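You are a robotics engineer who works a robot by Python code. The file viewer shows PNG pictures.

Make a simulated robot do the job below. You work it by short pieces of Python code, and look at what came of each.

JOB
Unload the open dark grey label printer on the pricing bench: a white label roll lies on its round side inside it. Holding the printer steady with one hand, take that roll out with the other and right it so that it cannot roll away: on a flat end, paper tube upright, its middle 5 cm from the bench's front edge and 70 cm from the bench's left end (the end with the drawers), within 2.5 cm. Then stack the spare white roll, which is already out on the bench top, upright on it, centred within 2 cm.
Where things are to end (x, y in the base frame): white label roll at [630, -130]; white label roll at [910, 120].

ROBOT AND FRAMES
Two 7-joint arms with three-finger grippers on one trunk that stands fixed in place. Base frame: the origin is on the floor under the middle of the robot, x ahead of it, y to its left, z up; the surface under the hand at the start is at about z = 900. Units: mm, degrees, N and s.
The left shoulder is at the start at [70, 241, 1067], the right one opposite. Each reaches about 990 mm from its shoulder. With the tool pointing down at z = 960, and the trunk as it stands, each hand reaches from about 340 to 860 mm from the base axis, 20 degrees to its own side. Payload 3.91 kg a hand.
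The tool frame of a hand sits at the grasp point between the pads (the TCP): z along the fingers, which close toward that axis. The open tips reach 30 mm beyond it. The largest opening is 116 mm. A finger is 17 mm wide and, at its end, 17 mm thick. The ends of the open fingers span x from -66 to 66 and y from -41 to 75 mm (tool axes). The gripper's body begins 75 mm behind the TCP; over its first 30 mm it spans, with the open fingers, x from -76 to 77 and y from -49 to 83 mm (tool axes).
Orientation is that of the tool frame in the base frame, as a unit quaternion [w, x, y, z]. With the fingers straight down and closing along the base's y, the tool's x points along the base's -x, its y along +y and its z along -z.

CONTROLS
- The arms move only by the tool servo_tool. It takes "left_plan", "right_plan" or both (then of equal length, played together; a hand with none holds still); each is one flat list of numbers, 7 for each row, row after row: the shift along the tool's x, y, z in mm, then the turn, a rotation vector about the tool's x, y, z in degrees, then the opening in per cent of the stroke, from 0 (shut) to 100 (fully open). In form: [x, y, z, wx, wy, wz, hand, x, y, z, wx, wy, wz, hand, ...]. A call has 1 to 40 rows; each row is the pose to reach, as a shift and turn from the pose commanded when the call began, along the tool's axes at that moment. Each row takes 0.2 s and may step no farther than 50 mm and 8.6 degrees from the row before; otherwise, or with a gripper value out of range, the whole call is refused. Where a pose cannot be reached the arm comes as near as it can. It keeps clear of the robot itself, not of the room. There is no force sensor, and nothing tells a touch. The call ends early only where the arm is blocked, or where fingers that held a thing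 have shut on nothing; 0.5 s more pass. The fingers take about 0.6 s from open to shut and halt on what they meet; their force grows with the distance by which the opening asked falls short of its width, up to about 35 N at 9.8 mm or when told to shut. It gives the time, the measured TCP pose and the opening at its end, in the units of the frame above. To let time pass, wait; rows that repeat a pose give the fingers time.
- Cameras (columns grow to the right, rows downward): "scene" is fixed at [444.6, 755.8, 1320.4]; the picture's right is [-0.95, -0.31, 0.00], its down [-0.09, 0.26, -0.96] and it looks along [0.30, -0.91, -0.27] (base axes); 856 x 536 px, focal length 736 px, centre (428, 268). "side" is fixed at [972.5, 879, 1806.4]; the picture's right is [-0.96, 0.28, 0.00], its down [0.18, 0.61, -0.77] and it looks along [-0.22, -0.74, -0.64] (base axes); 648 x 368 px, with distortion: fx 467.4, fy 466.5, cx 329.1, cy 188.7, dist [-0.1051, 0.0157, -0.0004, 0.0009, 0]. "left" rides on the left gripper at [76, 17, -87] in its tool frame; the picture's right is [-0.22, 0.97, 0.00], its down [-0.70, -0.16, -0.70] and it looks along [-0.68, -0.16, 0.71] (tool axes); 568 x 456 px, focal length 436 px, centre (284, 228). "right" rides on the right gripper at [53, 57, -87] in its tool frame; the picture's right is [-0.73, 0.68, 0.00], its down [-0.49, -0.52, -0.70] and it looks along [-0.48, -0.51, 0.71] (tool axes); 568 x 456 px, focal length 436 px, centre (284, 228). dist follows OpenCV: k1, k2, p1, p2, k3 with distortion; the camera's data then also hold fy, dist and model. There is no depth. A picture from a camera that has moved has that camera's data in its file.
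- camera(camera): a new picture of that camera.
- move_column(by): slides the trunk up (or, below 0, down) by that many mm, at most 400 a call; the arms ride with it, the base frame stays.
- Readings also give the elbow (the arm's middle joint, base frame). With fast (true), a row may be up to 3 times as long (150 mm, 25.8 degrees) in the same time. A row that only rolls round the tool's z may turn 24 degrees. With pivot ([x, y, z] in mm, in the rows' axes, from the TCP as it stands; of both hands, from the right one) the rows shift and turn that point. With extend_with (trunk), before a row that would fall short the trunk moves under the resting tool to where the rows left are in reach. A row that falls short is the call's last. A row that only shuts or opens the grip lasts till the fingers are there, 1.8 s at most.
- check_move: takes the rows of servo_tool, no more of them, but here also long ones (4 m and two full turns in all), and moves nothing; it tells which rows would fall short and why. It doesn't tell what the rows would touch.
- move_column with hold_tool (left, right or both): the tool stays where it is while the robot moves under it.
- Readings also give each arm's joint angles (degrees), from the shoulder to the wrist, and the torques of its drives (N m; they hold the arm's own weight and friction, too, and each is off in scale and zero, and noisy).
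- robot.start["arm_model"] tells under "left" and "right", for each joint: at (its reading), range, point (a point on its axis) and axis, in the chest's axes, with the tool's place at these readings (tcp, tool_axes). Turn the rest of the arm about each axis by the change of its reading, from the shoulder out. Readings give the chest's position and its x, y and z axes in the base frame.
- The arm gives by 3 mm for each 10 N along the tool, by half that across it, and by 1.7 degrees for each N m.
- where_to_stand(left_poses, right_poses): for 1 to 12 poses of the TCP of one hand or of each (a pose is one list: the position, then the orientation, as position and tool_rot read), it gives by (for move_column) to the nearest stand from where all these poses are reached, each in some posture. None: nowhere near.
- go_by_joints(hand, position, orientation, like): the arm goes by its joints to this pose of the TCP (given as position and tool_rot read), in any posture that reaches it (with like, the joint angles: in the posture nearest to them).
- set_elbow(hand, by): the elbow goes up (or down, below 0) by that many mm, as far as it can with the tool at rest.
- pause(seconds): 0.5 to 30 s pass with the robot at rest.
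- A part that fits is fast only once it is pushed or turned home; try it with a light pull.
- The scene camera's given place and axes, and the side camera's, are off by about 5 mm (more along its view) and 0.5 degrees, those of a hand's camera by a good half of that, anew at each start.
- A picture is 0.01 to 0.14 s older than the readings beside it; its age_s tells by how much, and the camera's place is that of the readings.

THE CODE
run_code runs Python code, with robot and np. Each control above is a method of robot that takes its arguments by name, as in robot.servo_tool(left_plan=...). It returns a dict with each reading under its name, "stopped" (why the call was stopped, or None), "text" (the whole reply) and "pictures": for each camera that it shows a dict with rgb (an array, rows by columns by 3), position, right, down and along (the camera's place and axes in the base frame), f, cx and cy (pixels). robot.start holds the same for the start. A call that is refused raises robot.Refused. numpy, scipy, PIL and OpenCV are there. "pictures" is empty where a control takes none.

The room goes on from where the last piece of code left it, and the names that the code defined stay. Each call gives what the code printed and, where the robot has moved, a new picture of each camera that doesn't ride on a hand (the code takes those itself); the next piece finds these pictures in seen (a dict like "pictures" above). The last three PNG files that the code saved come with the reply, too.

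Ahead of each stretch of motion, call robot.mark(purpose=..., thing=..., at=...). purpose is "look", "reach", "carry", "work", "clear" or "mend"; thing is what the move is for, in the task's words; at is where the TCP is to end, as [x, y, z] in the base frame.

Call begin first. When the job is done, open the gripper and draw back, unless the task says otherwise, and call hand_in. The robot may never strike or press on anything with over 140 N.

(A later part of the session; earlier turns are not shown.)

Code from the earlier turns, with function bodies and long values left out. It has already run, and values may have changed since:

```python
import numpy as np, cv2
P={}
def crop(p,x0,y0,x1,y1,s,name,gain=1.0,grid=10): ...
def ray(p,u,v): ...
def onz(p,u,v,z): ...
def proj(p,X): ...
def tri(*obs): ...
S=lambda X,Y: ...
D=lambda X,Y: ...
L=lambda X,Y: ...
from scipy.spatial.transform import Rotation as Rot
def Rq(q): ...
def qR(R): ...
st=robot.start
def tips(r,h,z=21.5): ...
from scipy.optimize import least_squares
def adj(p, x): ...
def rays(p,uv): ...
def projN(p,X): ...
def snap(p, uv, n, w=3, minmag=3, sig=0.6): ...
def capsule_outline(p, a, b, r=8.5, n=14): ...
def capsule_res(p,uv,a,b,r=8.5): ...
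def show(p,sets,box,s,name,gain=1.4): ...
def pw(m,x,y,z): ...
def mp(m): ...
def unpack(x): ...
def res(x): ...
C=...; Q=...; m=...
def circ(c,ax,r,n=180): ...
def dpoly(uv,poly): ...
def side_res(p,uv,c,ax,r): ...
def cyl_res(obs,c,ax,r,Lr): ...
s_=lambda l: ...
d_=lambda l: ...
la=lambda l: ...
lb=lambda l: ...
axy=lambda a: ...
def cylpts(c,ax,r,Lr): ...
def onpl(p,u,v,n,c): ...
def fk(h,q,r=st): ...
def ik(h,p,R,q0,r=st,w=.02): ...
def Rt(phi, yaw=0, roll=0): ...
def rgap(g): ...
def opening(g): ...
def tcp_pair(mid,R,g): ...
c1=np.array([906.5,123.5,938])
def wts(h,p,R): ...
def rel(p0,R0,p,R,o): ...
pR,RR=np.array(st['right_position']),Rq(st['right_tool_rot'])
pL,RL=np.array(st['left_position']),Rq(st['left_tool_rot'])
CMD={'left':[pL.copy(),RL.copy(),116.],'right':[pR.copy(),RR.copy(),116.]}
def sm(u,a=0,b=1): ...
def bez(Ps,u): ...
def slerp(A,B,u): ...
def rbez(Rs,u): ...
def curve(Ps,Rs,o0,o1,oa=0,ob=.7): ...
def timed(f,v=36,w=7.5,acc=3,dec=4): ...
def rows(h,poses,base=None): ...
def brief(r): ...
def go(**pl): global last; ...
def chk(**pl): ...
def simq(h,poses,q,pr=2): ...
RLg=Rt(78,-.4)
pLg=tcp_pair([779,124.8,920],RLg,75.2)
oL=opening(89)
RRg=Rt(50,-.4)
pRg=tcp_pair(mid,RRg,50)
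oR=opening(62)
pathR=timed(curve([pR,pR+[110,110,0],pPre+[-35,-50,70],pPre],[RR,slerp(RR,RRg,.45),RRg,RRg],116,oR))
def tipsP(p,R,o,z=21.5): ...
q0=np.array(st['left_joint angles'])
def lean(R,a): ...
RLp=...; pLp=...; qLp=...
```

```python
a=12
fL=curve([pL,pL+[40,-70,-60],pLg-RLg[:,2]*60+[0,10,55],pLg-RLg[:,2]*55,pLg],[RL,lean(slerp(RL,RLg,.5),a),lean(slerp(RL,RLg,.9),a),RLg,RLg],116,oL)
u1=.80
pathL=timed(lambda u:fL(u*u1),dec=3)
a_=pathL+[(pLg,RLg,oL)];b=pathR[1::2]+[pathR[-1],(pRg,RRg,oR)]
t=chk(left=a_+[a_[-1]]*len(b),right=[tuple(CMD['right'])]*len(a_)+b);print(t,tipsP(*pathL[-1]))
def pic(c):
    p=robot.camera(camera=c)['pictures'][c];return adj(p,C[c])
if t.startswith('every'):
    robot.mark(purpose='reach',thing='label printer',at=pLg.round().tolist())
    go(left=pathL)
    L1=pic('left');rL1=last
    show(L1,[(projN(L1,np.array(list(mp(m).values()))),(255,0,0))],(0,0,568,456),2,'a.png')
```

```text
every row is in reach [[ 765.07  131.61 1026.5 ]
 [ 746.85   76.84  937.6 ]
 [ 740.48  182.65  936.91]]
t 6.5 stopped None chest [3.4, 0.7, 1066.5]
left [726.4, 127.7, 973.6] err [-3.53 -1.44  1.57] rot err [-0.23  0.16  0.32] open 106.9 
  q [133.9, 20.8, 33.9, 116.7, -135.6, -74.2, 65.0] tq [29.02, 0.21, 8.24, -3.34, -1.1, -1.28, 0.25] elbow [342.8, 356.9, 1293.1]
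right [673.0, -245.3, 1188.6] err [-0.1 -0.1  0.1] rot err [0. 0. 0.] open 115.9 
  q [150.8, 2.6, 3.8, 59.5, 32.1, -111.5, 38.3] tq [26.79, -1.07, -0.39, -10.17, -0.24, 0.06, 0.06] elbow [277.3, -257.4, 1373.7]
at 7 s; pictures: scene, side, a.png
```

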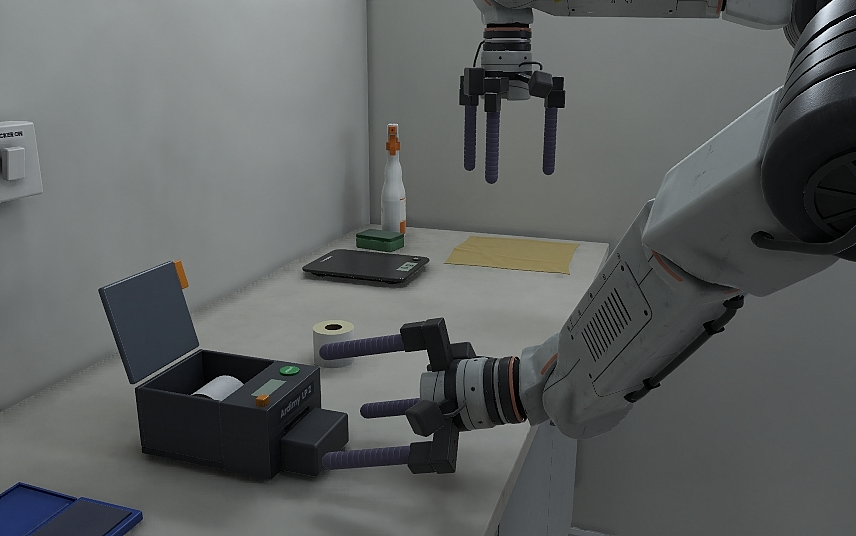

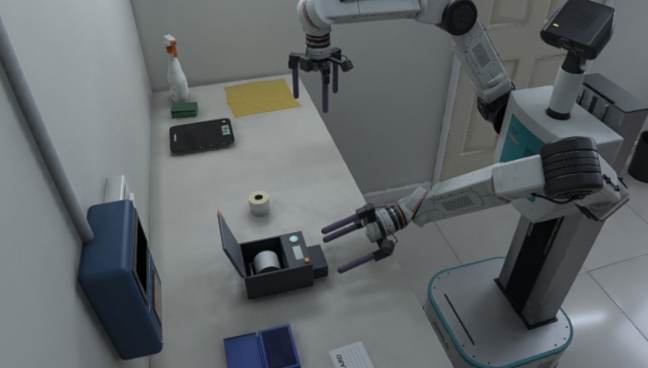

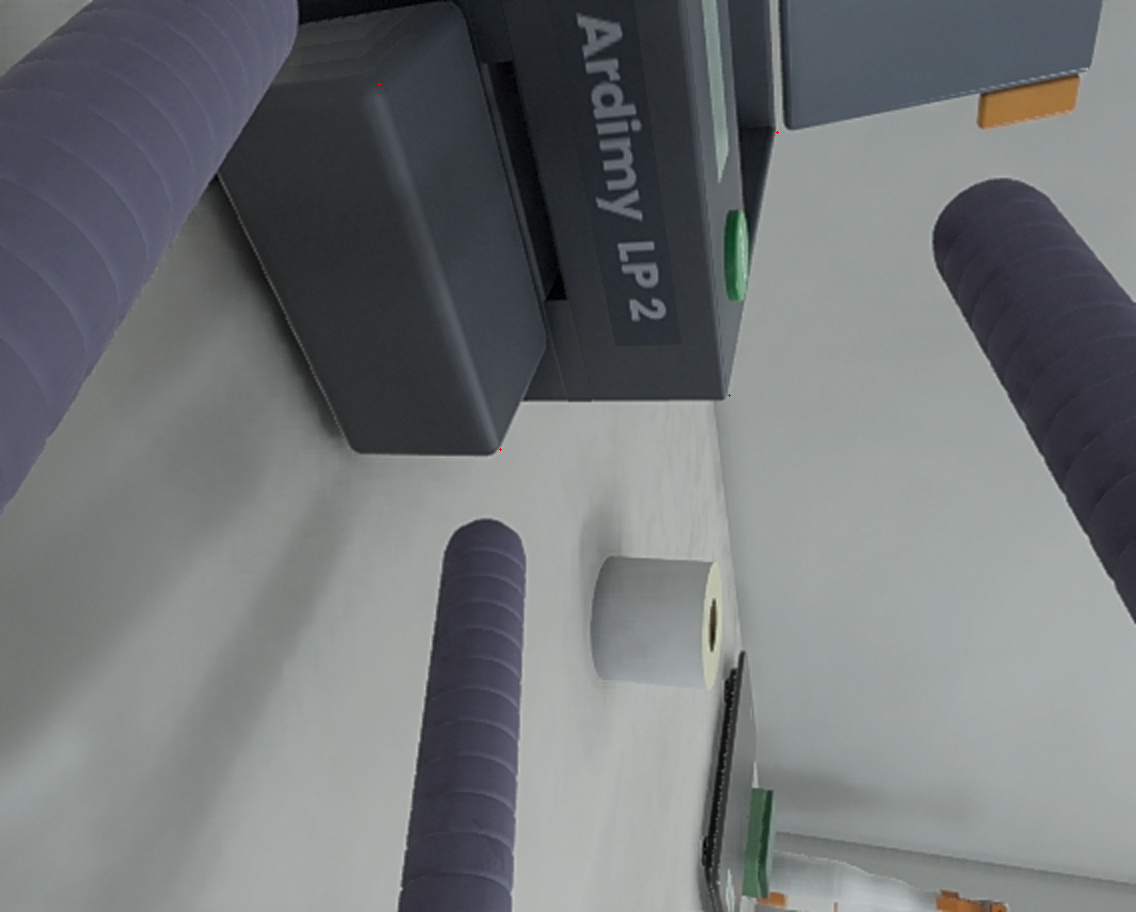

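```python
r=robot.camera(camera='left');print(r['text'])
print(CMD['left'][0], r['pictures']['left']['position'])
camL=RL.T@(P['left']['position']-pL);camR=RR.T@(P['right']['position']-pR);print(camL,camR)
print(r['pictures']['left']['position']-Rq(last['left_tool_rot'])@camL)
for nm,(u,v) in {'trayR bottom':(352/2,454/2),'trayR top':(499/2,455/2)}.items(): print(nm,onpl(L1,u,v,[1,0,0],763.7))
print(onpl(L1,727/2,400/2,[1,0,0],806.2))
```

```text
taken
[729.93 129.14 972.03] [ 640.8  199.9 1011.5]
[ 77.14  18.55 -89.  ] [ 52.9  58.9 -89. ]
[727.79 127.92 973.2 ]
trayR bottom [763.7   85.38 902.64]
trayR top [763.7   85.81 938.38]
[806.2   66.32 979.69]
at 7 s; pictures: none, as the robot has not moved
```

```python
pLg=tcp_pair([781,124.4,920],RLg,75.5)
p0,R0,_=CMD['left']
path=timed(curve([p0,p0+[14,-4,-16],pLg-RLg[:,2]*12,pLg],[R0,RLg,RLg],oL,oL),v=14,acc=2,dec=3)
print(len(path),chk(left=path))
go(left=path)
L2=pic('left')
def pos(h):
    p=robot.camera(camera=h)['pictures'][h]
    A0=np.array([P[h][k] for k in('right','down','along')]).T;A=np.array([p[k] for k in('right','down','along')]).T
    R=A@np.linalg.inv(A0)@(RL if h=='left' else RR);U,_,Vt=np.linalg.svd(R);R=U@Vt
    return p['position']-R@(camL if h=='left' else camR),R
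pp,Rp=pos('left');print(pp,tipsP(pp,Rp,last['left_opening']))
show(L2,[(projN(L2,np.array(list(mp(m).values()))),(255,0,0))],(0,0,568,456),2,'a.png')
```

```text
6 every row is in reach
t 8.0 stopped None chest [3.6, 0.8, 1066.5]
left [763.1, 123.5, 952.1] err [-2.42 -1.01  1.51] rot err [-0.04  0.06  0.06] open 106.9 
  q [128.9, 20.2, 32.6, 110.3, -145.5, -68.9, 65.1] tq [31.69, -0.52, 8.9, -3.55, -1.0, -1.12, 0.21] elbow [362.9, 350.5, 1265.2]
right [672.9, -245.2, 1188.7] err [-0.2  0.   0.2] rot err [0. 0. 0.] open 115.9 
  q [150.9, 2.6, 3.8, 59.6, 32.1, -111.4, 38.2] tq [26.58, -0.63, -0.42, -10.4, -0.22, -0.02, 0.08] elbow [277.3, -257.4, 1373.7]
[763.96 124.52 949.76] [[ 797.99  124.24 1005.81]
 [ 778.15   70.83  914.88]
 [ 778.79  178.13  915.04]]
at 8 s; pictures: scene, side, a.png
```

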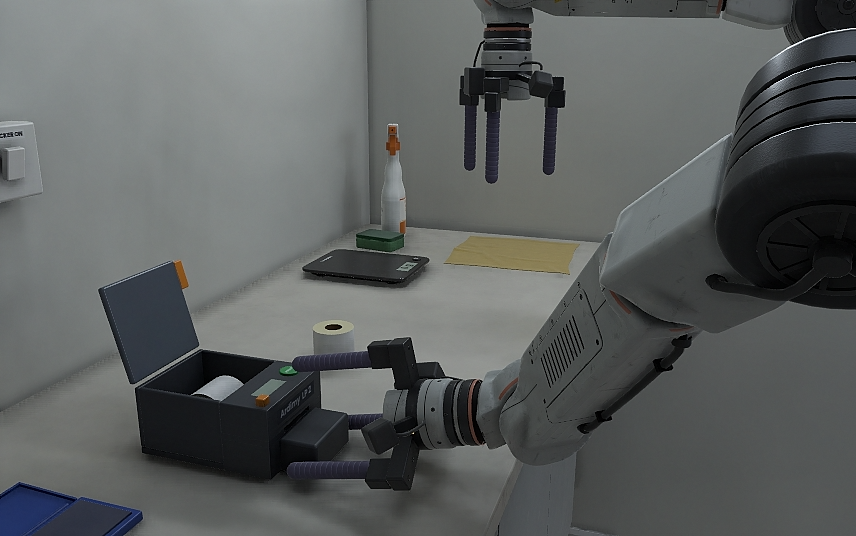

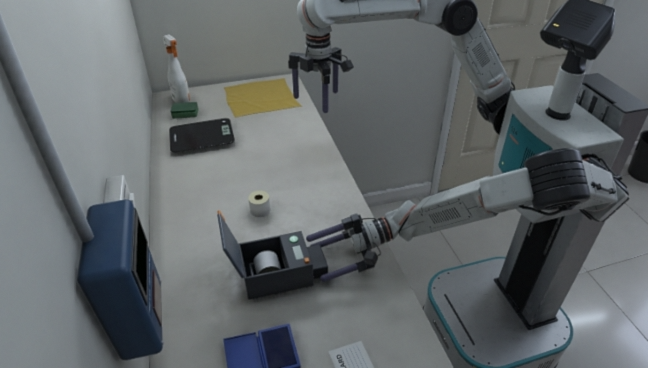

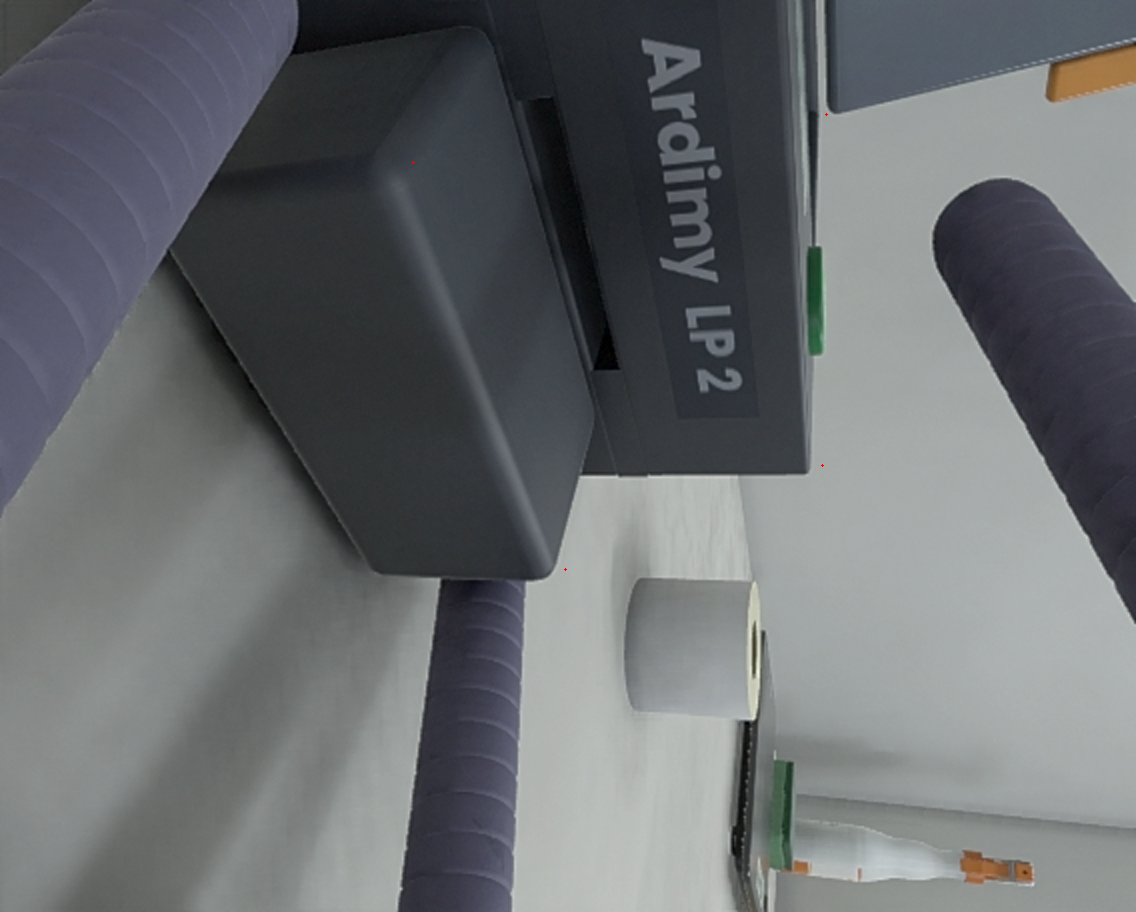

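```python
L2=pic('left');pp,Rp=pos('left');print(pp,tipsP(pp,Rp,last['left_opening']))
show(L2,[(projN(L2,np.array(list(mp(m).values()))),(255,0,0))],(0,0,568,456),2,'a.png')
go(left=[(pLg,RLg,98),(pLg+[0,0,-.4],RLg,91),(pLg+[0,0,-.8],RLg,85),(pLg+[0,0,-.8],RLg,85)])
L3=pic('left');show(L3,[(projN(L3,np.array(list(mp(m).values()))),(255,0,0))],(0,0,568,456),2,'b.png')
print(chk(right=pathR+[(pRg,RRg,oR)]))
```

```text
[763.96 124.52 949.76] [[ 797.99  124.24 1005.81]
 [ 778.15   70.83  914.88]
 [ 778.79  178.13  915.04]]
t 14.2 stopped None chest [3.5, 0.7, 1066.5]
left [764.1, 124.9, 952.2] err [-1.42  0.39  2.41] rot err [-0.02  0.17  0.17] open 94.0 
  q [128.9, 20.2, 32.6, 110.3, -145.3, -69.0, 65.1] tq [30.62, 0.1, 8.93, -3.5, -1.33, -1.64, 0.41] elbow [362.9, 350.5, 1265.2]
right [673.0, -245.3, 1188.6] err [-0.1 -0.1  0.1] rot err [0. 0. 0.] open 115.9 
  q [150.9, 2.6, 3.8, 59.5, 32.1, -111.5, 38.3] tq [26.74, -0.88, -0.36, -10.18, -0.24, 0.03, 0.07] elbow [277.3, -257.4, 1373.7]
every row is in reach
at 15 s; pictures: scene, side, a.png, b.png
```

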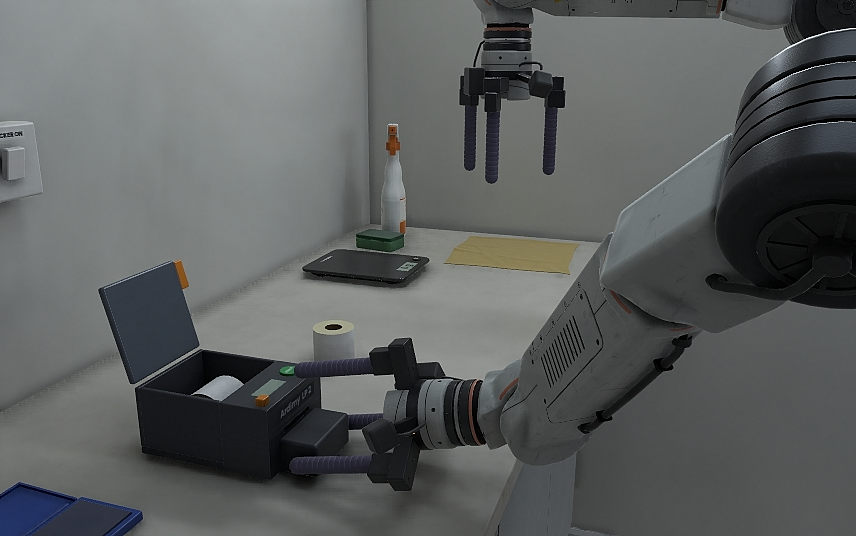

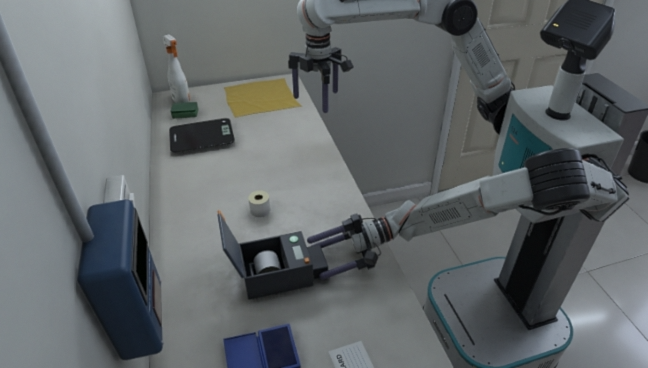

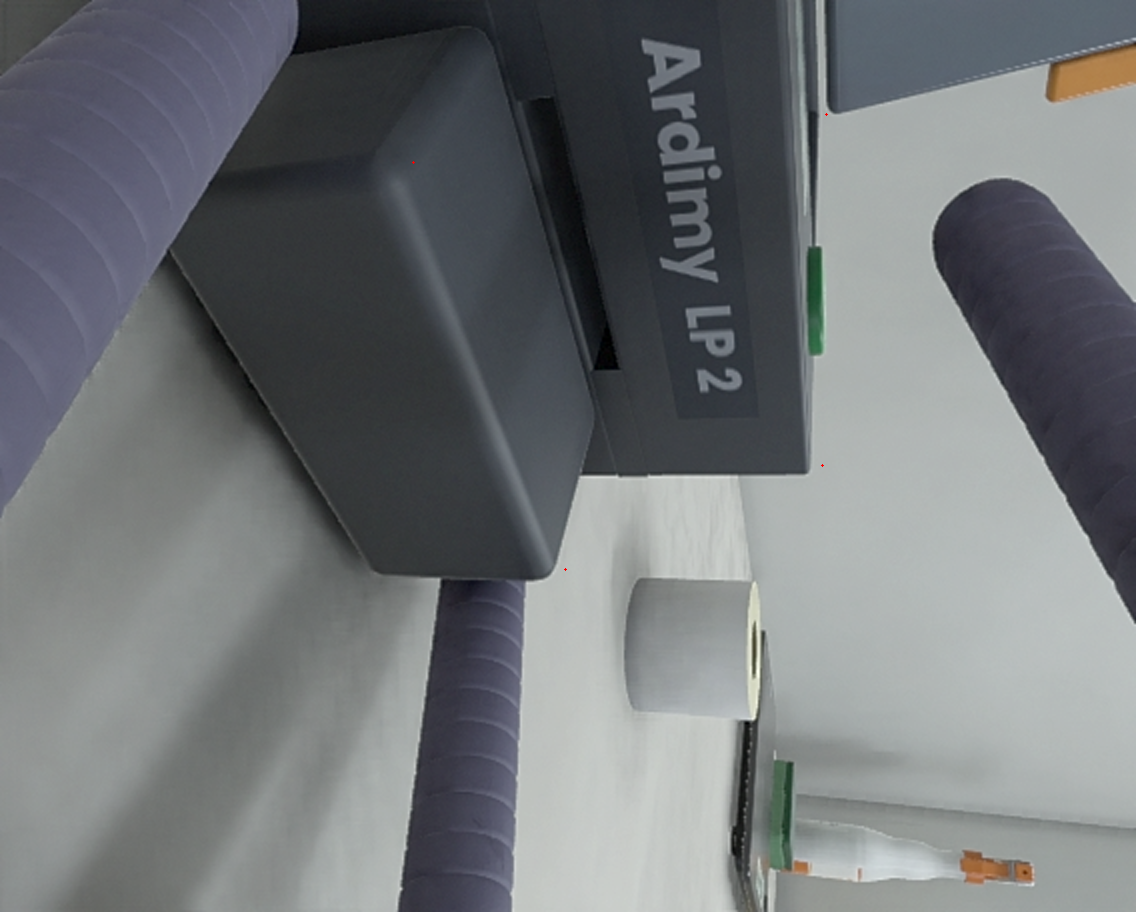

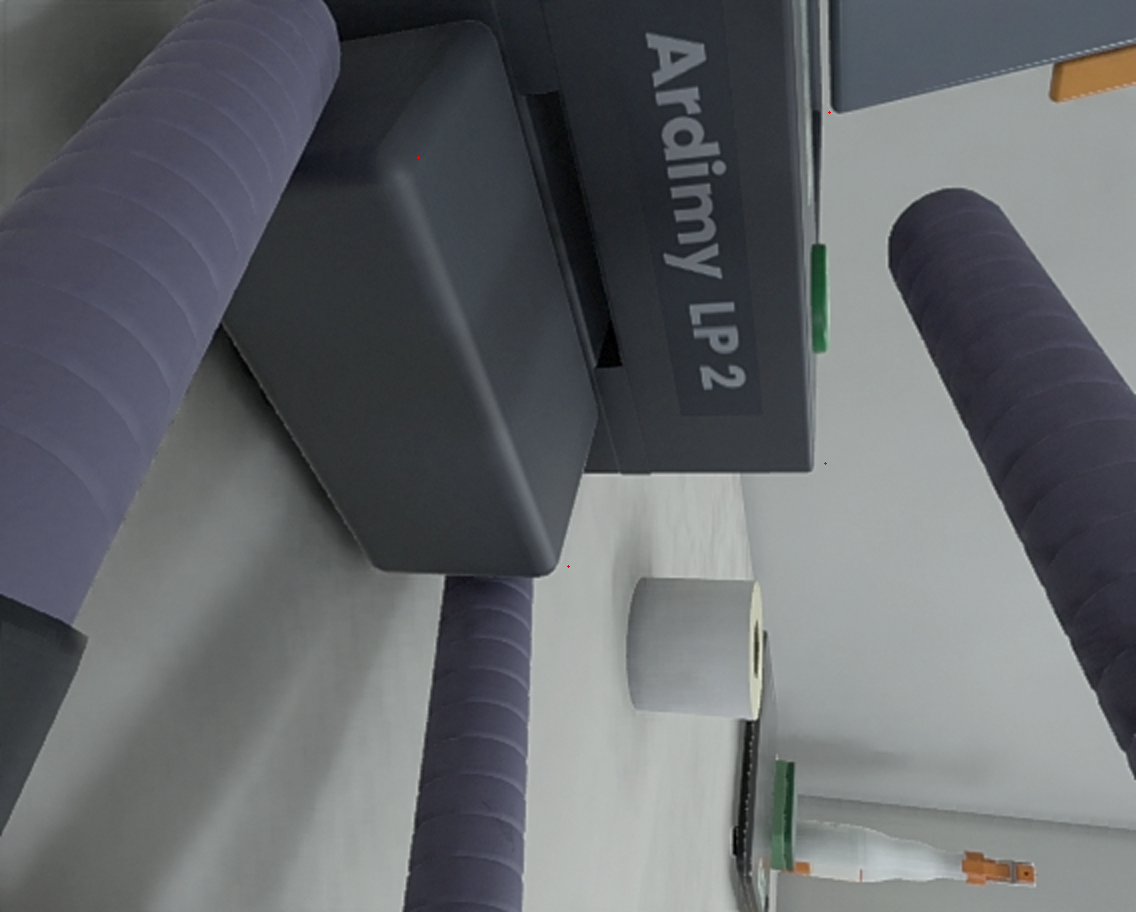

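```python
HC={}
for h,p_,R_ in[('left',pL,RL),('right',pR,RR)]:
    HC[h]=(R_.T@(Q[h]['position']-p_),R_.T@np.array([Q[h][k] for k in('right','down','along')]).T)
def pic2(h,p=None,R=None):
    q=dict(robot.camera(camera=h)['pictures'][h])
    if p is None: p,R=np.array(last[h+'_position']),Rq(last[h+'_tool_rot'])
    q['raw']=q['position'];q['position']=p+R@HC[h][0];q['right'],q['down'],q['along']=(R@HC[h][1]).T
    return q
def seg(a,b,n=30): return np.linspace(a,b,n)
def printer_lines():
    h=m['w']/2;z=m['zt'];l=m['len'];xc=m['xc']
    E=[((0,h),(0,-h)),((0,h),(l,h)),((0,-h),(l,-h)),((l,h),(l,-h)),((xc,h-4),(xc,4-h))]
    return np.concatenate([seg(pw(m,*a,z),pw(m,*b,z)) for a,b in E])
pPre=pRg+[-24,0,48]
pathR=timed(curve([pR,pR+[110,110,0],pPre+[-35,-45,70],pPre],[RR,slerp(RR,RRg,.45),RRg,RRg],116,oR))
t=chk(right=pathR+[(pRg,RRg,oR)]);print(t)
for ps in pathR[-7:]: print(tipsP(*ps).round().tolist())
if t.startswith('every'):
    robot.mark(purpose='reach',thing='white label roll in the printer',at=pRg.round().tolist())
    go(right=pathR)
    R1=pic2('right');rR1=last
    show(R1,[(projN(R1,printer_lines()),(255,0,0)),(projN(R1,cylpts(c1,axy(-.4),29,50)),(0,255,0))],(0,0,568,456),2,'a.png',1.8)
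```

```text
every row is in reach
[[878.0, 37.0, 1125.0], [840.0, -20.0, 1083.0], [819.0, 57.0, 1075.0]]
[[890.0, 60.0, 1111.0], [850.0, 9.0, 1066.0], [837.0, 87.0, 1060.0]]
[[903.0, 82.0, 1096.0], [860.0, 37.0, 1047.0], [853.0, 115.0, 1044.0]]
[[913.0, 101.0, 1080.0], [869.0, 60.0, 1029.0], [867.0, 139.0, 1028.0]]
[[920.0, 114.0, 1067.0], [876.0, 74.0, 1015.0], [876.0, 153.0, 1014.0]]
[[925.0, 121.0, 1058.0], [881.0, 82.0, 1005.0], [881.0, 161.0, 1005.0]]
[[927.0, 123.0, 1054.0], [883.0, 84.0, 1002.0], [883.0, 163.0, 1002.0]]
t 24.4 stopped None chest [4.8, 0.7, 1068.2]
left [763.7, 125.4, 952.2] err [-1.82  0.89  2.41] rot err [-0.11  0.34 -0.11] open 94.0 
  q [128.8, 20.3, 32.6, 110.5, -145.8, -68.8, 65.2] tq [31.54, 0.16, 7.37, -3.95, -0.36, -1.13, 0.1] elbow [364.2, 353.9, 1269.7]
right [879.5, 122.2, 1034.6] err [-1.59 -1.31  1.28] rot err [ 0.03  0.31 -0.04] open 74.9 
  q [118.2, -18.2, 38.1, 38.7, -52.0, -54.6, 162.2] tq [33.3, 6.85, 1.6, -10.36, -0.92, 0.34, 0.05] elbow [384.4, -107.8, 1209.1]
at 25 s; pictures: scene, side, a.png
```

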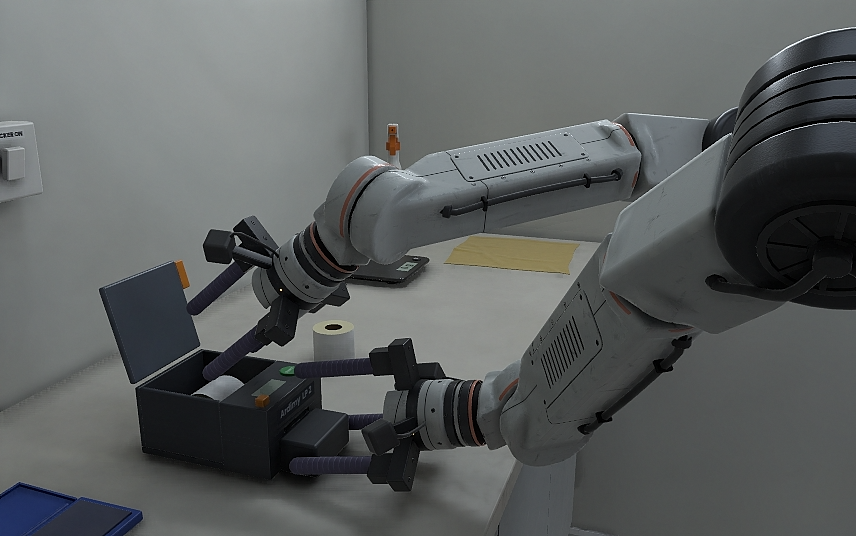

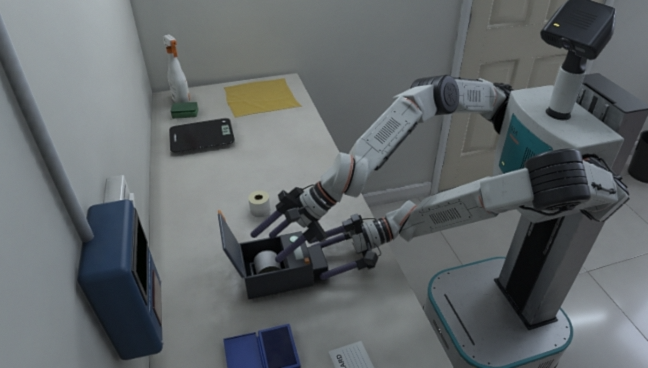

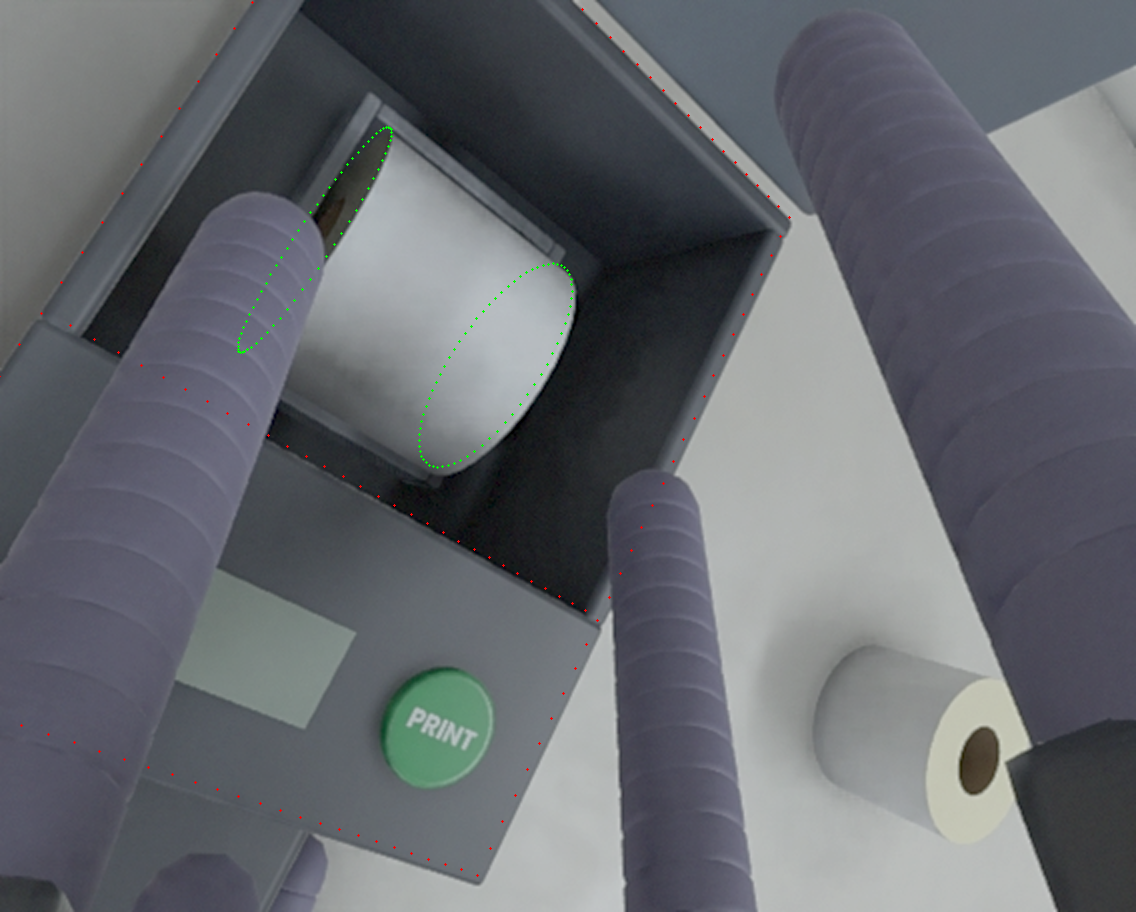

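```python
R1=pic2('right')
h_=lambda l:[(a/2,b/2) for a,b in l]
def circ_edge(p,c,ax,r,sel,w=4,n=70):
    X=circ(c,ax,r,n);uv=projN(p,X);t=np.gradient(uv,axis=0);nn=np.c_[t[:,1],-t[:,0]];nn/=np.linalg.norm(nn,axis=1)[:,None]
    k=sel(X,uv);e,ok=snap(p,uv[k],nn[k],w,minmag=6);return e[ok]
ax=axy(-.4)
facing=lambda c,p:(lambda X,uv:((X-c)*(p['position']-X)).sum(1)>0)
e_m=circ_edge(R1,c1-25*ax,ax,29,facing(c1-25*ax,R1))
e_p=circ_edge(R1,c1+25*ax,ax,29,lambda X,uv:facing(c1+25*ax,R1)(X,uv)&(uv[:,1]<122))
ob=[(R1,-1,e_m),(R1,1,e_p),(R1,0,h_([(420,154),(480,201),(540,249),(300,394),(380,440)]))]
s=least_squares(lambda x:np.r_[cyl_res(ob,x[:3],axy(x[5]),x[3],x[4]),(x[2]-938)/1.,(x[3]-29.2)/.4,(x[4]-50)/.4],[*c1,29,50,-.4]);print(s.x,np.std(s.fun))
for z in (979,980,981): print(z,[onz(R1,u,v,z) for u,v in h_([(42,320),(270,440),(600,628),(480,885),(792,224),(770,232)])])
show(R1,[(projN(R1,cylpts(s.x[:3],axy(s.x[5]),*s.x[3:5])),(0,255,0)),(np.r_[e_m,e_p],(255,0,0))],(110,20,320,270),4,'a.png',1.8)
c1n=s.x[:3].copy()
# set-down pose: tool x up, heading psi, tilted by al so the finger side is raised
def place_pose(cT,axT,psi,al,dT,goal=(630,-130),zb=901.,rr=29.2,hl=25):
    R0=Rt(90,psi,90)
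    u=R0@axT;k=np.cross(u,[0,0,1.]);R0=Rot.from_rotvec(k/max(np.linalg.norm(k),1e-9)*np.arcsin(np.linalg.norm(k))).as_matrix()@R0
    d=R0@dT;d[2]=0;d/=np.linalg.norm(d)
    piv=np.array([*goal,zb])-rr*d
    T=Rot.from_rotvec(np.cross(d,[0,0,1.])*np.radians(al)).as_matrix()
    c=piv+T@(rr*d+[0,0,hl]);R=T@R0
    return c-R@cT,R,d,piv
cT=RRg.T@(c1-pRg);print(cT)
for psi in(30,45,60):
    pP,RP,dP,piv=place_pose(cT,np.array([1.,0,0]),psi,29,np.array([0,.64,-.77]))
    pUp=pRg+[-6,0,40]
    car=timed(curve([pUp,pUp+[-15,0,110],pUp+[-60,-170,100],pP+[10,-10,130],pP+[0,0,12]],[RRg,RRg,slerp(RRg,Rt(52,psi,70),.6),RP,RP],55,55))
    print(psi,pP,RP[:,2],dP,len(car),chk(right=[(pRg,RRg,oR),(pUp,RRg,55)]+car+[(pP,RP,55)]))
    if psi==45: simq('right',[(pRg,RRg,oR),(pUp,RRg,55)]+car,last['right_joint angles'])
```

```text
[905.33 123.02 939.    29.27  50.57  -0.78] 0.5570099433740321
979 [array([860.75, 180.69, 979.  ]), array([861.26, 143.41, 979.  ]), array([859.68,  65.08, 979.  ]), array([804.24,  65.11, 979.  ]), array([964.44,  64.12, 979.  ]), array([958.66,  68.87, 979.  ])]
980 [array([860.68, 180.65, 980.  ]), array([861.18, 143.62, 980.  ]), array([859.61,  65.8 , 980.  ]), array([804.54,  65.84, 980.  ]), array([963.69,  64.85, 980.  ]), array([957.94,  69.57, 980.  ])]
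981 [array([860.6 , 180.62, 981.  ]), array([861.11, 143.83, 981.  ]), array([859.55,  66.53, 981.  ]), array([804.84,  66.56, 981.  ]), array([962.93,  65.58, 981.  ]), array([957.22,  70.27, 981.  ])]
[  0.   -35.34  31.5 ]
30 [ 627.89 -156.05  959.72] [ 0.83  0.41 -0.37] [-0.35 -0.94  0.  ] 18 every row is in reach
45 [ 634.7  -155.7   959.72] [ 0.7   0.61 -0.37] [-0.09 -1.    0.  ] 18 every row is in reach
0 [905. 124. 985.] [108. -21.  37.  27. -53. -54. 158.] 12 0.1 [ 398.  -89. 1148.]
2 [ 898.  123. 1031.] [112. -20.  40.  27. -50. -58. 156.] 0 0.0 [ 393.  -91. 1171.]
4 [ 887.  108. 1071.] [119. -16.  42.  35. -49. -57. 158.] 7 0.0 [ 388. -117. 1214.]
6 [ 857.   57. 1101.] [130.  -3.  43.  57. -48. -48. 162.] 11 0.0 [ 368. -198. 1283.]
8 [ 819.    2. 1106.] [137.  10.  43.  75. -50. -38. 165.] 9 0.0 [ 339. -281. 1319.]
10 [ 776.  -49. 1099.] [142.  22.  40.  90. -54. -26. 167.] 7 0.0 [ 304. -357. 1330.]
12 [ 730.  -94. 1082.] [148.  32.  34. 104. -59. -14. 168.] 6 0.0 [ 266. -420. 1326.]
14 [ 682. -132. 1053.] [153.  39.  25. 115. -63.  -0. 166.] 7 0.0 [ 228. -463. 1319.]
16 [ 645. -154. 1008.] [156.  42.  15. 124. -64.  14. 158.] 7 0.0 [ 214. -482. 1310.]
18 [ 635. -156.  976.] [153.  41.  12. 126. -64.  21. 152.] 3 0.0 [ 226. -479. 1305.]
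19 [ 635. -156.  972.] [153.  41.  12. 126. -64.  22. 152.] 1 0.0 [ 228. -478. 1304.]
60 [ 641.2  -153.61  959.72] [ 0.52  0.77 -0.37] [ 0.17 -0.99  0.  ] 17 every row is in reach
at 28 s; pictures: scene, side, a.png
```

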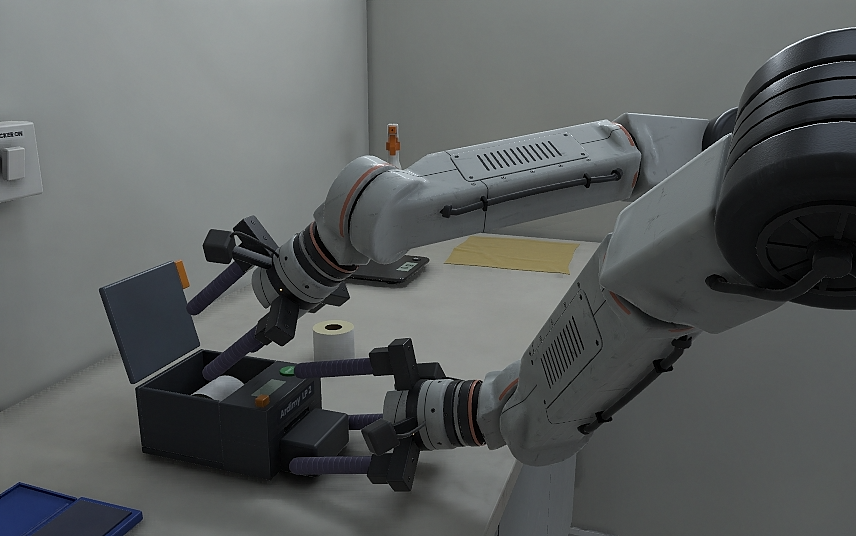

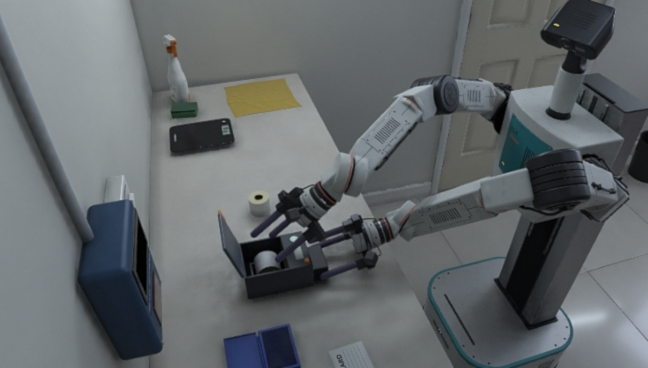

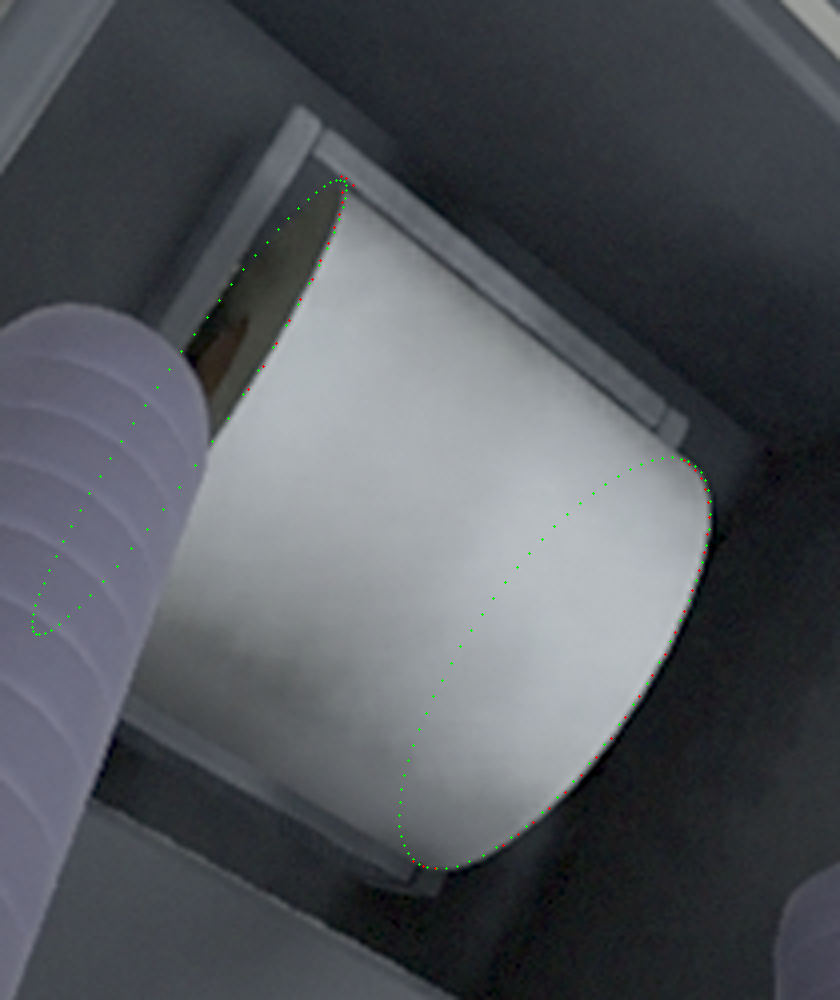

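```python
off=np.array(rR1['right_position'])-CMD['right'][0]
RRg=Rt(50.2,-.5)
mid=c1n+16.3*RRg[:,1]-9*RRg[:,2]-off
pIn=tcp_pair(mid,RRg,62);pRg=tcp_pair(mid,RRg,50.3)
p0,R0,_=CMD['right']
path=timed(curve([p0,pIn],[R0,RRg],oR,oR),v=13,acc=2,dec=3)
path+=[(tcp_pair(mid,RRg,60),RRg,70),(tcp_pair(mid,RRg,55),RRg,63),(tcp_pair(mid,RRg,51),RRg,56),(pRg,RRg,52.5)]
t=chk(right=path);print(t,pRg)
if t.startswith('every'):
    go(right=path)
    R2=pic2('right');rR2=last
    show(R2,[(projN(R2,printer_lines()),(255,0,0)),(projN(R2,cylpts(c1n,axy(-.5),29.2,50.4)),(0,255,0))],(0,0,568,456),2,'a.png',1.8)
```

```text
every row is in reach [906.35 124.34 984.69]
t 38.1 stopped None chest [5.0, 0.9, 1068.2]
left [763.2, 125.1, 952.1] err [-2.32  0.59  2.31] rot err [-0.22  0.23 -0.09] open 94.0 
  q [128.9, 20.3, 32.6, 110.5, -145.6, -68.9, 65.2] tq [30.58, 0.56, 8.11, -4.25, -1.42, -1.86, 0.38] elbow [364.2, 353.9, 1269.7]
right [906.9, 124.3, 987.0] err [ 0.55 -0.04  2.31] rot err [-0.09 -0.54 -0.08] open 58.9 
  q [108.3, -21.5, 35.5, 26.6, -52.5, -53.1, 158.0] tq [32.63, 2.99, 1.63, -8.36, -0.27, -0.11, 0.03] elbow [397.6, -87.0, 1149.5]
at 38 s; pictures: scene, side, a.png
```

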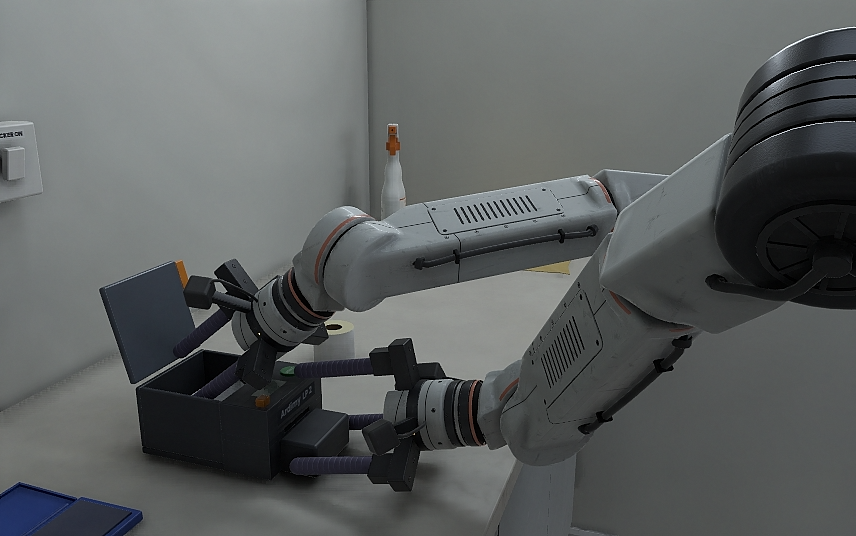

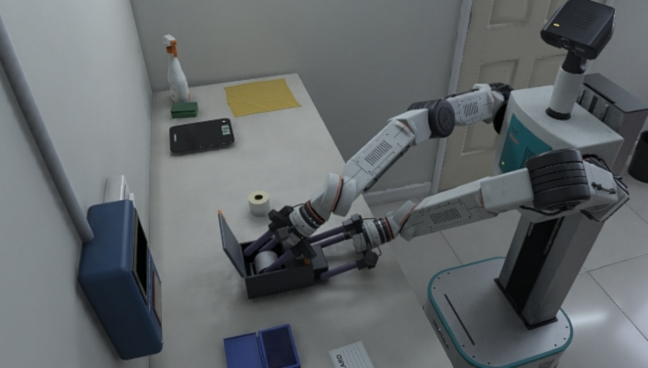

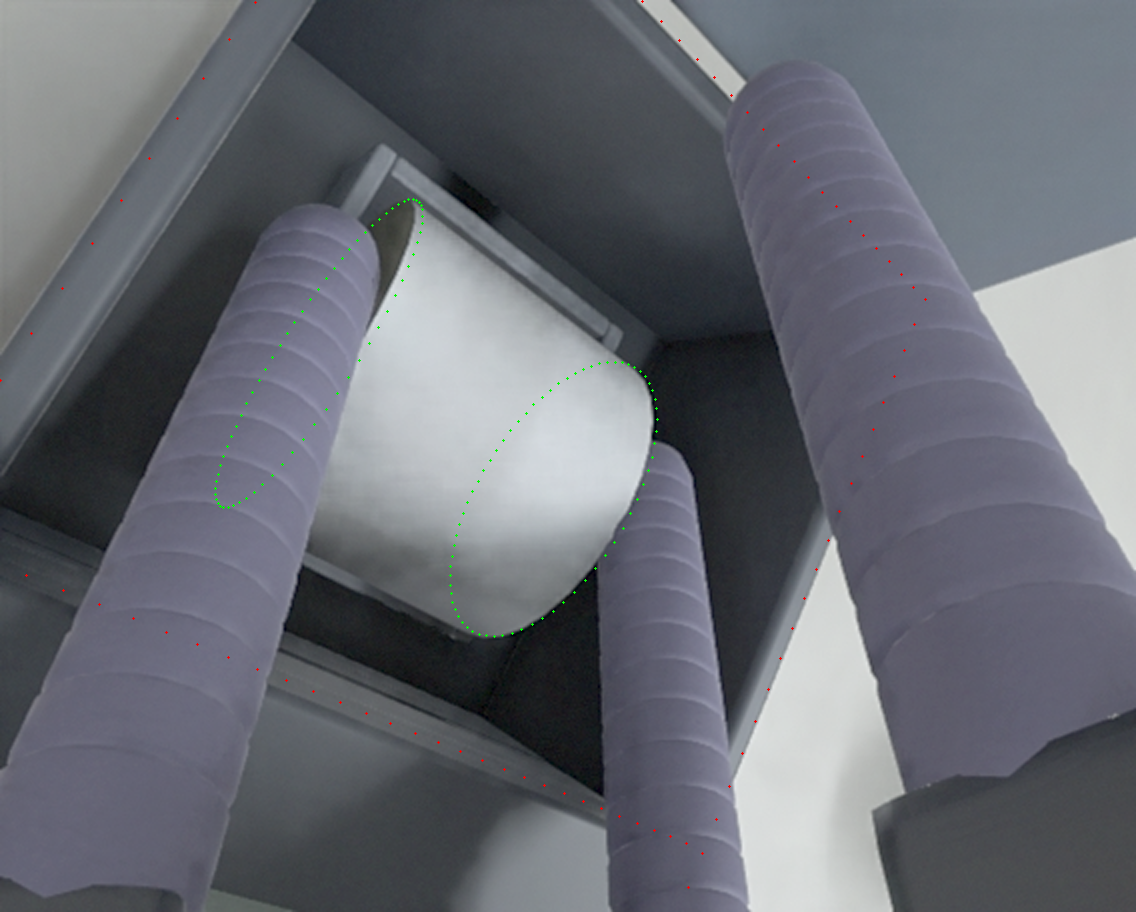

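```python
def fit_held(p,pT,RT,cT0,name=None):
    c=pT+RT@cT0;ax=RT[:,0];x=np.r_[c,0,0]
    for w in(7,3):
        c=x[:3];ax=RT@np.array([1,x[3],x[4]]);ax/=np.linalg.norm(ax)
        em=circ_edge(p,c-25.1*ax,ax,29.2,facing(c-25.1*ax,p),w,100)
        ep=circ_edge(p,c+25.1*ax,ax,29.2,lambda X,uv:facing(c+25.1*ax,p)(X,uv)&(uv[:,0]>192),w,100)
        def f(x):
            a=RT@np.array([1,x[3],x[4]]);a/=np.linalg.norm(a)
            return np.r_[cyl_res([(p,-1,em),(p,1,ep)],x[:3],a,29.2,50.2),x[3]/.02,x[4]/.02]
        s=least_squares(f,x,loss='soft_l1');x=s.x
    ax=RT@np.array([1,x[3],x[4]]);ax/=np.linalg.norm(ax)
    if name: show(p,[(projN(p,cylpts(x[:3],ax,29.2,50.2)),(0,255,0)),(np.r_[em,ep],(255,0,0))],(0,0,568,456),2,name,1.3)
    return RT.T@(x[:3]-pT),RT.T@ax,np.std(s.fun)
R2=pic2('right');pT,RT=np.array(last['right_position']),Rq(last['right_tool_rot'])
cT,axT,sd_=fit_held(R2,pT,RT,RT.T@(c1n+[0,1,0]-pT),'a.png');print(cT,axT,sd_)
dT=np.array([0,.66,-.75]);psi=50
pP,RP,dP,piv=place_pose(cT,np.array([1.,0,0]),psi,29,dT)
fC=curve([pRg,pRg+[-3,0,70],pRg+[-8,0,150],pRg+[-50,-110,140],pP+[50,0,150],pP+[0,0,22]],[RRg,RRg,RRg,slerp(RRg,RP,.45),RP,RP],52.5,52.5)
car=timed(fC,v=32,w=7,acc=6,dec=5)
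print(len(car),chk(right=car+[(pP,RP,52.5)]));simq('right',car,last['right_joint angles'])
for p,R,o in car: print((p+R@cT).round(),R[:,0],tipsP(p,R,59).round().tolist())
```

```text
[ -0.48 -38.6   28.78] [ 1.   -0.01  0.  ] 0.21876972166187275
22 every row is in reach
0 [906. 124. 987.] [108. -22.  36.  25. -52. -54. 157.] 1 0.0 [ 398.  -85. 1145.]
2 [ 905.  124. 1008.] [109. -22.  38.  24. -50. -56. 156.] 1 0.0 [ 396.  -85. 1152.]
4 [ 900.  118. 1049.] [113. -20.  40.  27. -48. -58. 155.] 3 0.0 [ 393.  -96. 1179.]
6 [ 879.   85. 1091.] [125.  -9.  42.  47. -48. -50. 159.] 12 0.0 [ 380. -160. 1255.]
8 [ 844.   36. 1106.] [133.   4.  42.  67. -50. -37. 162.] 9 0.0 [ 355. -243. 1304.]
10 [ 806.  -13. 1105.] [138.  16.  41.  83. -53. -26. 163.] 7 0.0 [ 327. -320. 1322.]
12 [ 765.  -59. 1094.] [141.  28.  40.  95. -55. -17. 161.] 6 0.0 [ 299. -394. 1316.]
14 [ 724. -101. 1074.] [143.  40.  39. 106. -58. -11. 159.] 6 0.0 [ 269. -462. 1288.]
16 [ 682. -135. 1043.] [142.  52.  37. 114. -60.  -7. 155.] 6 0.0 [ 239. -519. 1245.]
18 [ 653. -152. 1007.] [142.  58.  33. 120. -64.  -2. 152.] 2 0.0 [ 220. -546. 1216.]
20 [ 642. -155.  985.] [143.  58.  29. 122. -65.   2. 150.] 2 0.0 [ 218. -547. 1215.]
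21 [ 641. -155.  982.] [143.  58.  29. 122. -65.   2. 150.] 1 0.0 [ 218. -547. 1215.]
[904. 124. 939.] [0.01 1.   0.  ] [[947.0, 124.0, 1003.0], [910.0, 91.0, 959.0], [911.0, 157.0, 959.0]]
[903. 124. 947.] [0.01 1.   0.  ] [[947.0, 124.0, 1010.0], [910.0, 91.0, 967.0], [911.0, 157.0, 967.0]]
[903. 124. 960.] [0.01 1.   0.  ] [[946.0, 124.0, 1023.0], [909.0, 91.0, 980.0], [910.0, 157.0, 980.0]]
[901. 123. 978.] [0.01 1.   0.01] [[945.0, 122.0, 1041.0], [908.0, 90.0, 997.0], [908.0, 156.0, 998.0]]
[ 897.  119. 1001.] [0.01 1.   0.03] [[941.0, 117.0, 1064.0], [904.0, 86.0, 1019.0], [905.0, 152.0, 1021.0]]
[ 889.  109. 1025.] [0.   1.   0.08] [[933.0, 105.0, 1088.0], [896.0, 75.0, 1042.0], [896.0, 141.0, 1047.0]]
[ 875.   92. 1044.] [-0.01  0.99  0.16] [[920.0, 83.0, 1106.0], [883.0, 57.0, 1058.0], [882.0, 122.0, 1069.0]]
[ 858.   72. 1055.] [-0.01  0.97  0.26] [[904.0, 58.0, 1115.0], [866.0, 36.0, 1066.0], [865.0, 100.0, 1082.0]]
[ 839.   52. 1061.] [-0.02  0.94  0.35] [[886.0, 32.0, 1119.0], [848.0, 15.0, 1068.0], [846.0, 76.0, 1091.0]]
[ 819.   31. 1063.] [-0.02  0.9   0.44] [[867.0, 6.0, 1118.0], [828.0, -6.0, 1067.0], [827.0, 53.0, 1095.0]]
[ 799.   11. 1064.] [-0.03  0.86  0.52] [[848.0, -18.0, 1115.0], [809.0, -27.0, 1063.0], [807.0, 30.0, 1097.0]]
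[ 778.   -9. 1062.] [-0.03  0.81  0.59] [[828.0, -42.0, 1110.0], [788.0, -46.0, 1058.0], [786.0, 7.0, 1097.0]]
[ 757.  -29. 1058.] [-0.03  0.75  0.66] [[808.0, -65.0, 1103.0], [767.0, -65.0, 1051.0], [766.0, -16.0, 1094.0]]
[ 736.  -47. 1052.] [-0.02  0.7   0.72] [[787.0, -87.0, 1093.0], [746.0, -83.0, 1042.0], [744.0, -37.0, 1089.0]]
[ 714.  -65. 1043.] [-0.02  0.64  0.77] [[766.0, -108.0, 1081.0], [725.0, -100.0, 1031.0], [723.0, -58.0, 1081.0]]
[ 693.  -82. 1032.] [-0.02  0.59  0.81] [[745.0, -126.0, 1066.0], [703.0, -116.0, 1017.0], [702.0, -77.0, 1070.0]]
[ 672.  -96. 1017.] [-0.02  0.54  0.84] [[725.0, -142.0, 1049.0], [682.0, -129.0, 1000.0], [681.0, -93.0, 1055.0]]
[ 654. -106. 1000.] [-0.01  0.51  0.86] [[708.0, -153.0, 1029.0], [665.0, -138.0, 981.0], [664.0, -105.0, 1038.0]]
[ 642. -112.  984.] [-0.01  0.49  0.87] [[696.0, -159.0, 1012.0], [653.0, -143.0, 964.0], [652.0, -111.0, 1022.0]]
[ 635. -114.  970.] [-0.01  0.49  0.87] [[688.0, -161.0, 998.0], [645.0, -145.0, 951.0], [645.0, -113.0, 1008.0]]
[ 631. -114.  962.] [-0.01  0.48  0.87] [[685.0, -162.0, 990.0], [641.0, -146.0, 942.0], [641.0, -114.0, 1000.0]]
[ 630. -114.  959.] [-0.01  0.48  0.87] [[683.0, -162.0, 987.0], [640.0, -146.0, 940.0], [640.0, -114.0, 997.0]]
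at 41 s; pictures: scene, side, a.png
```

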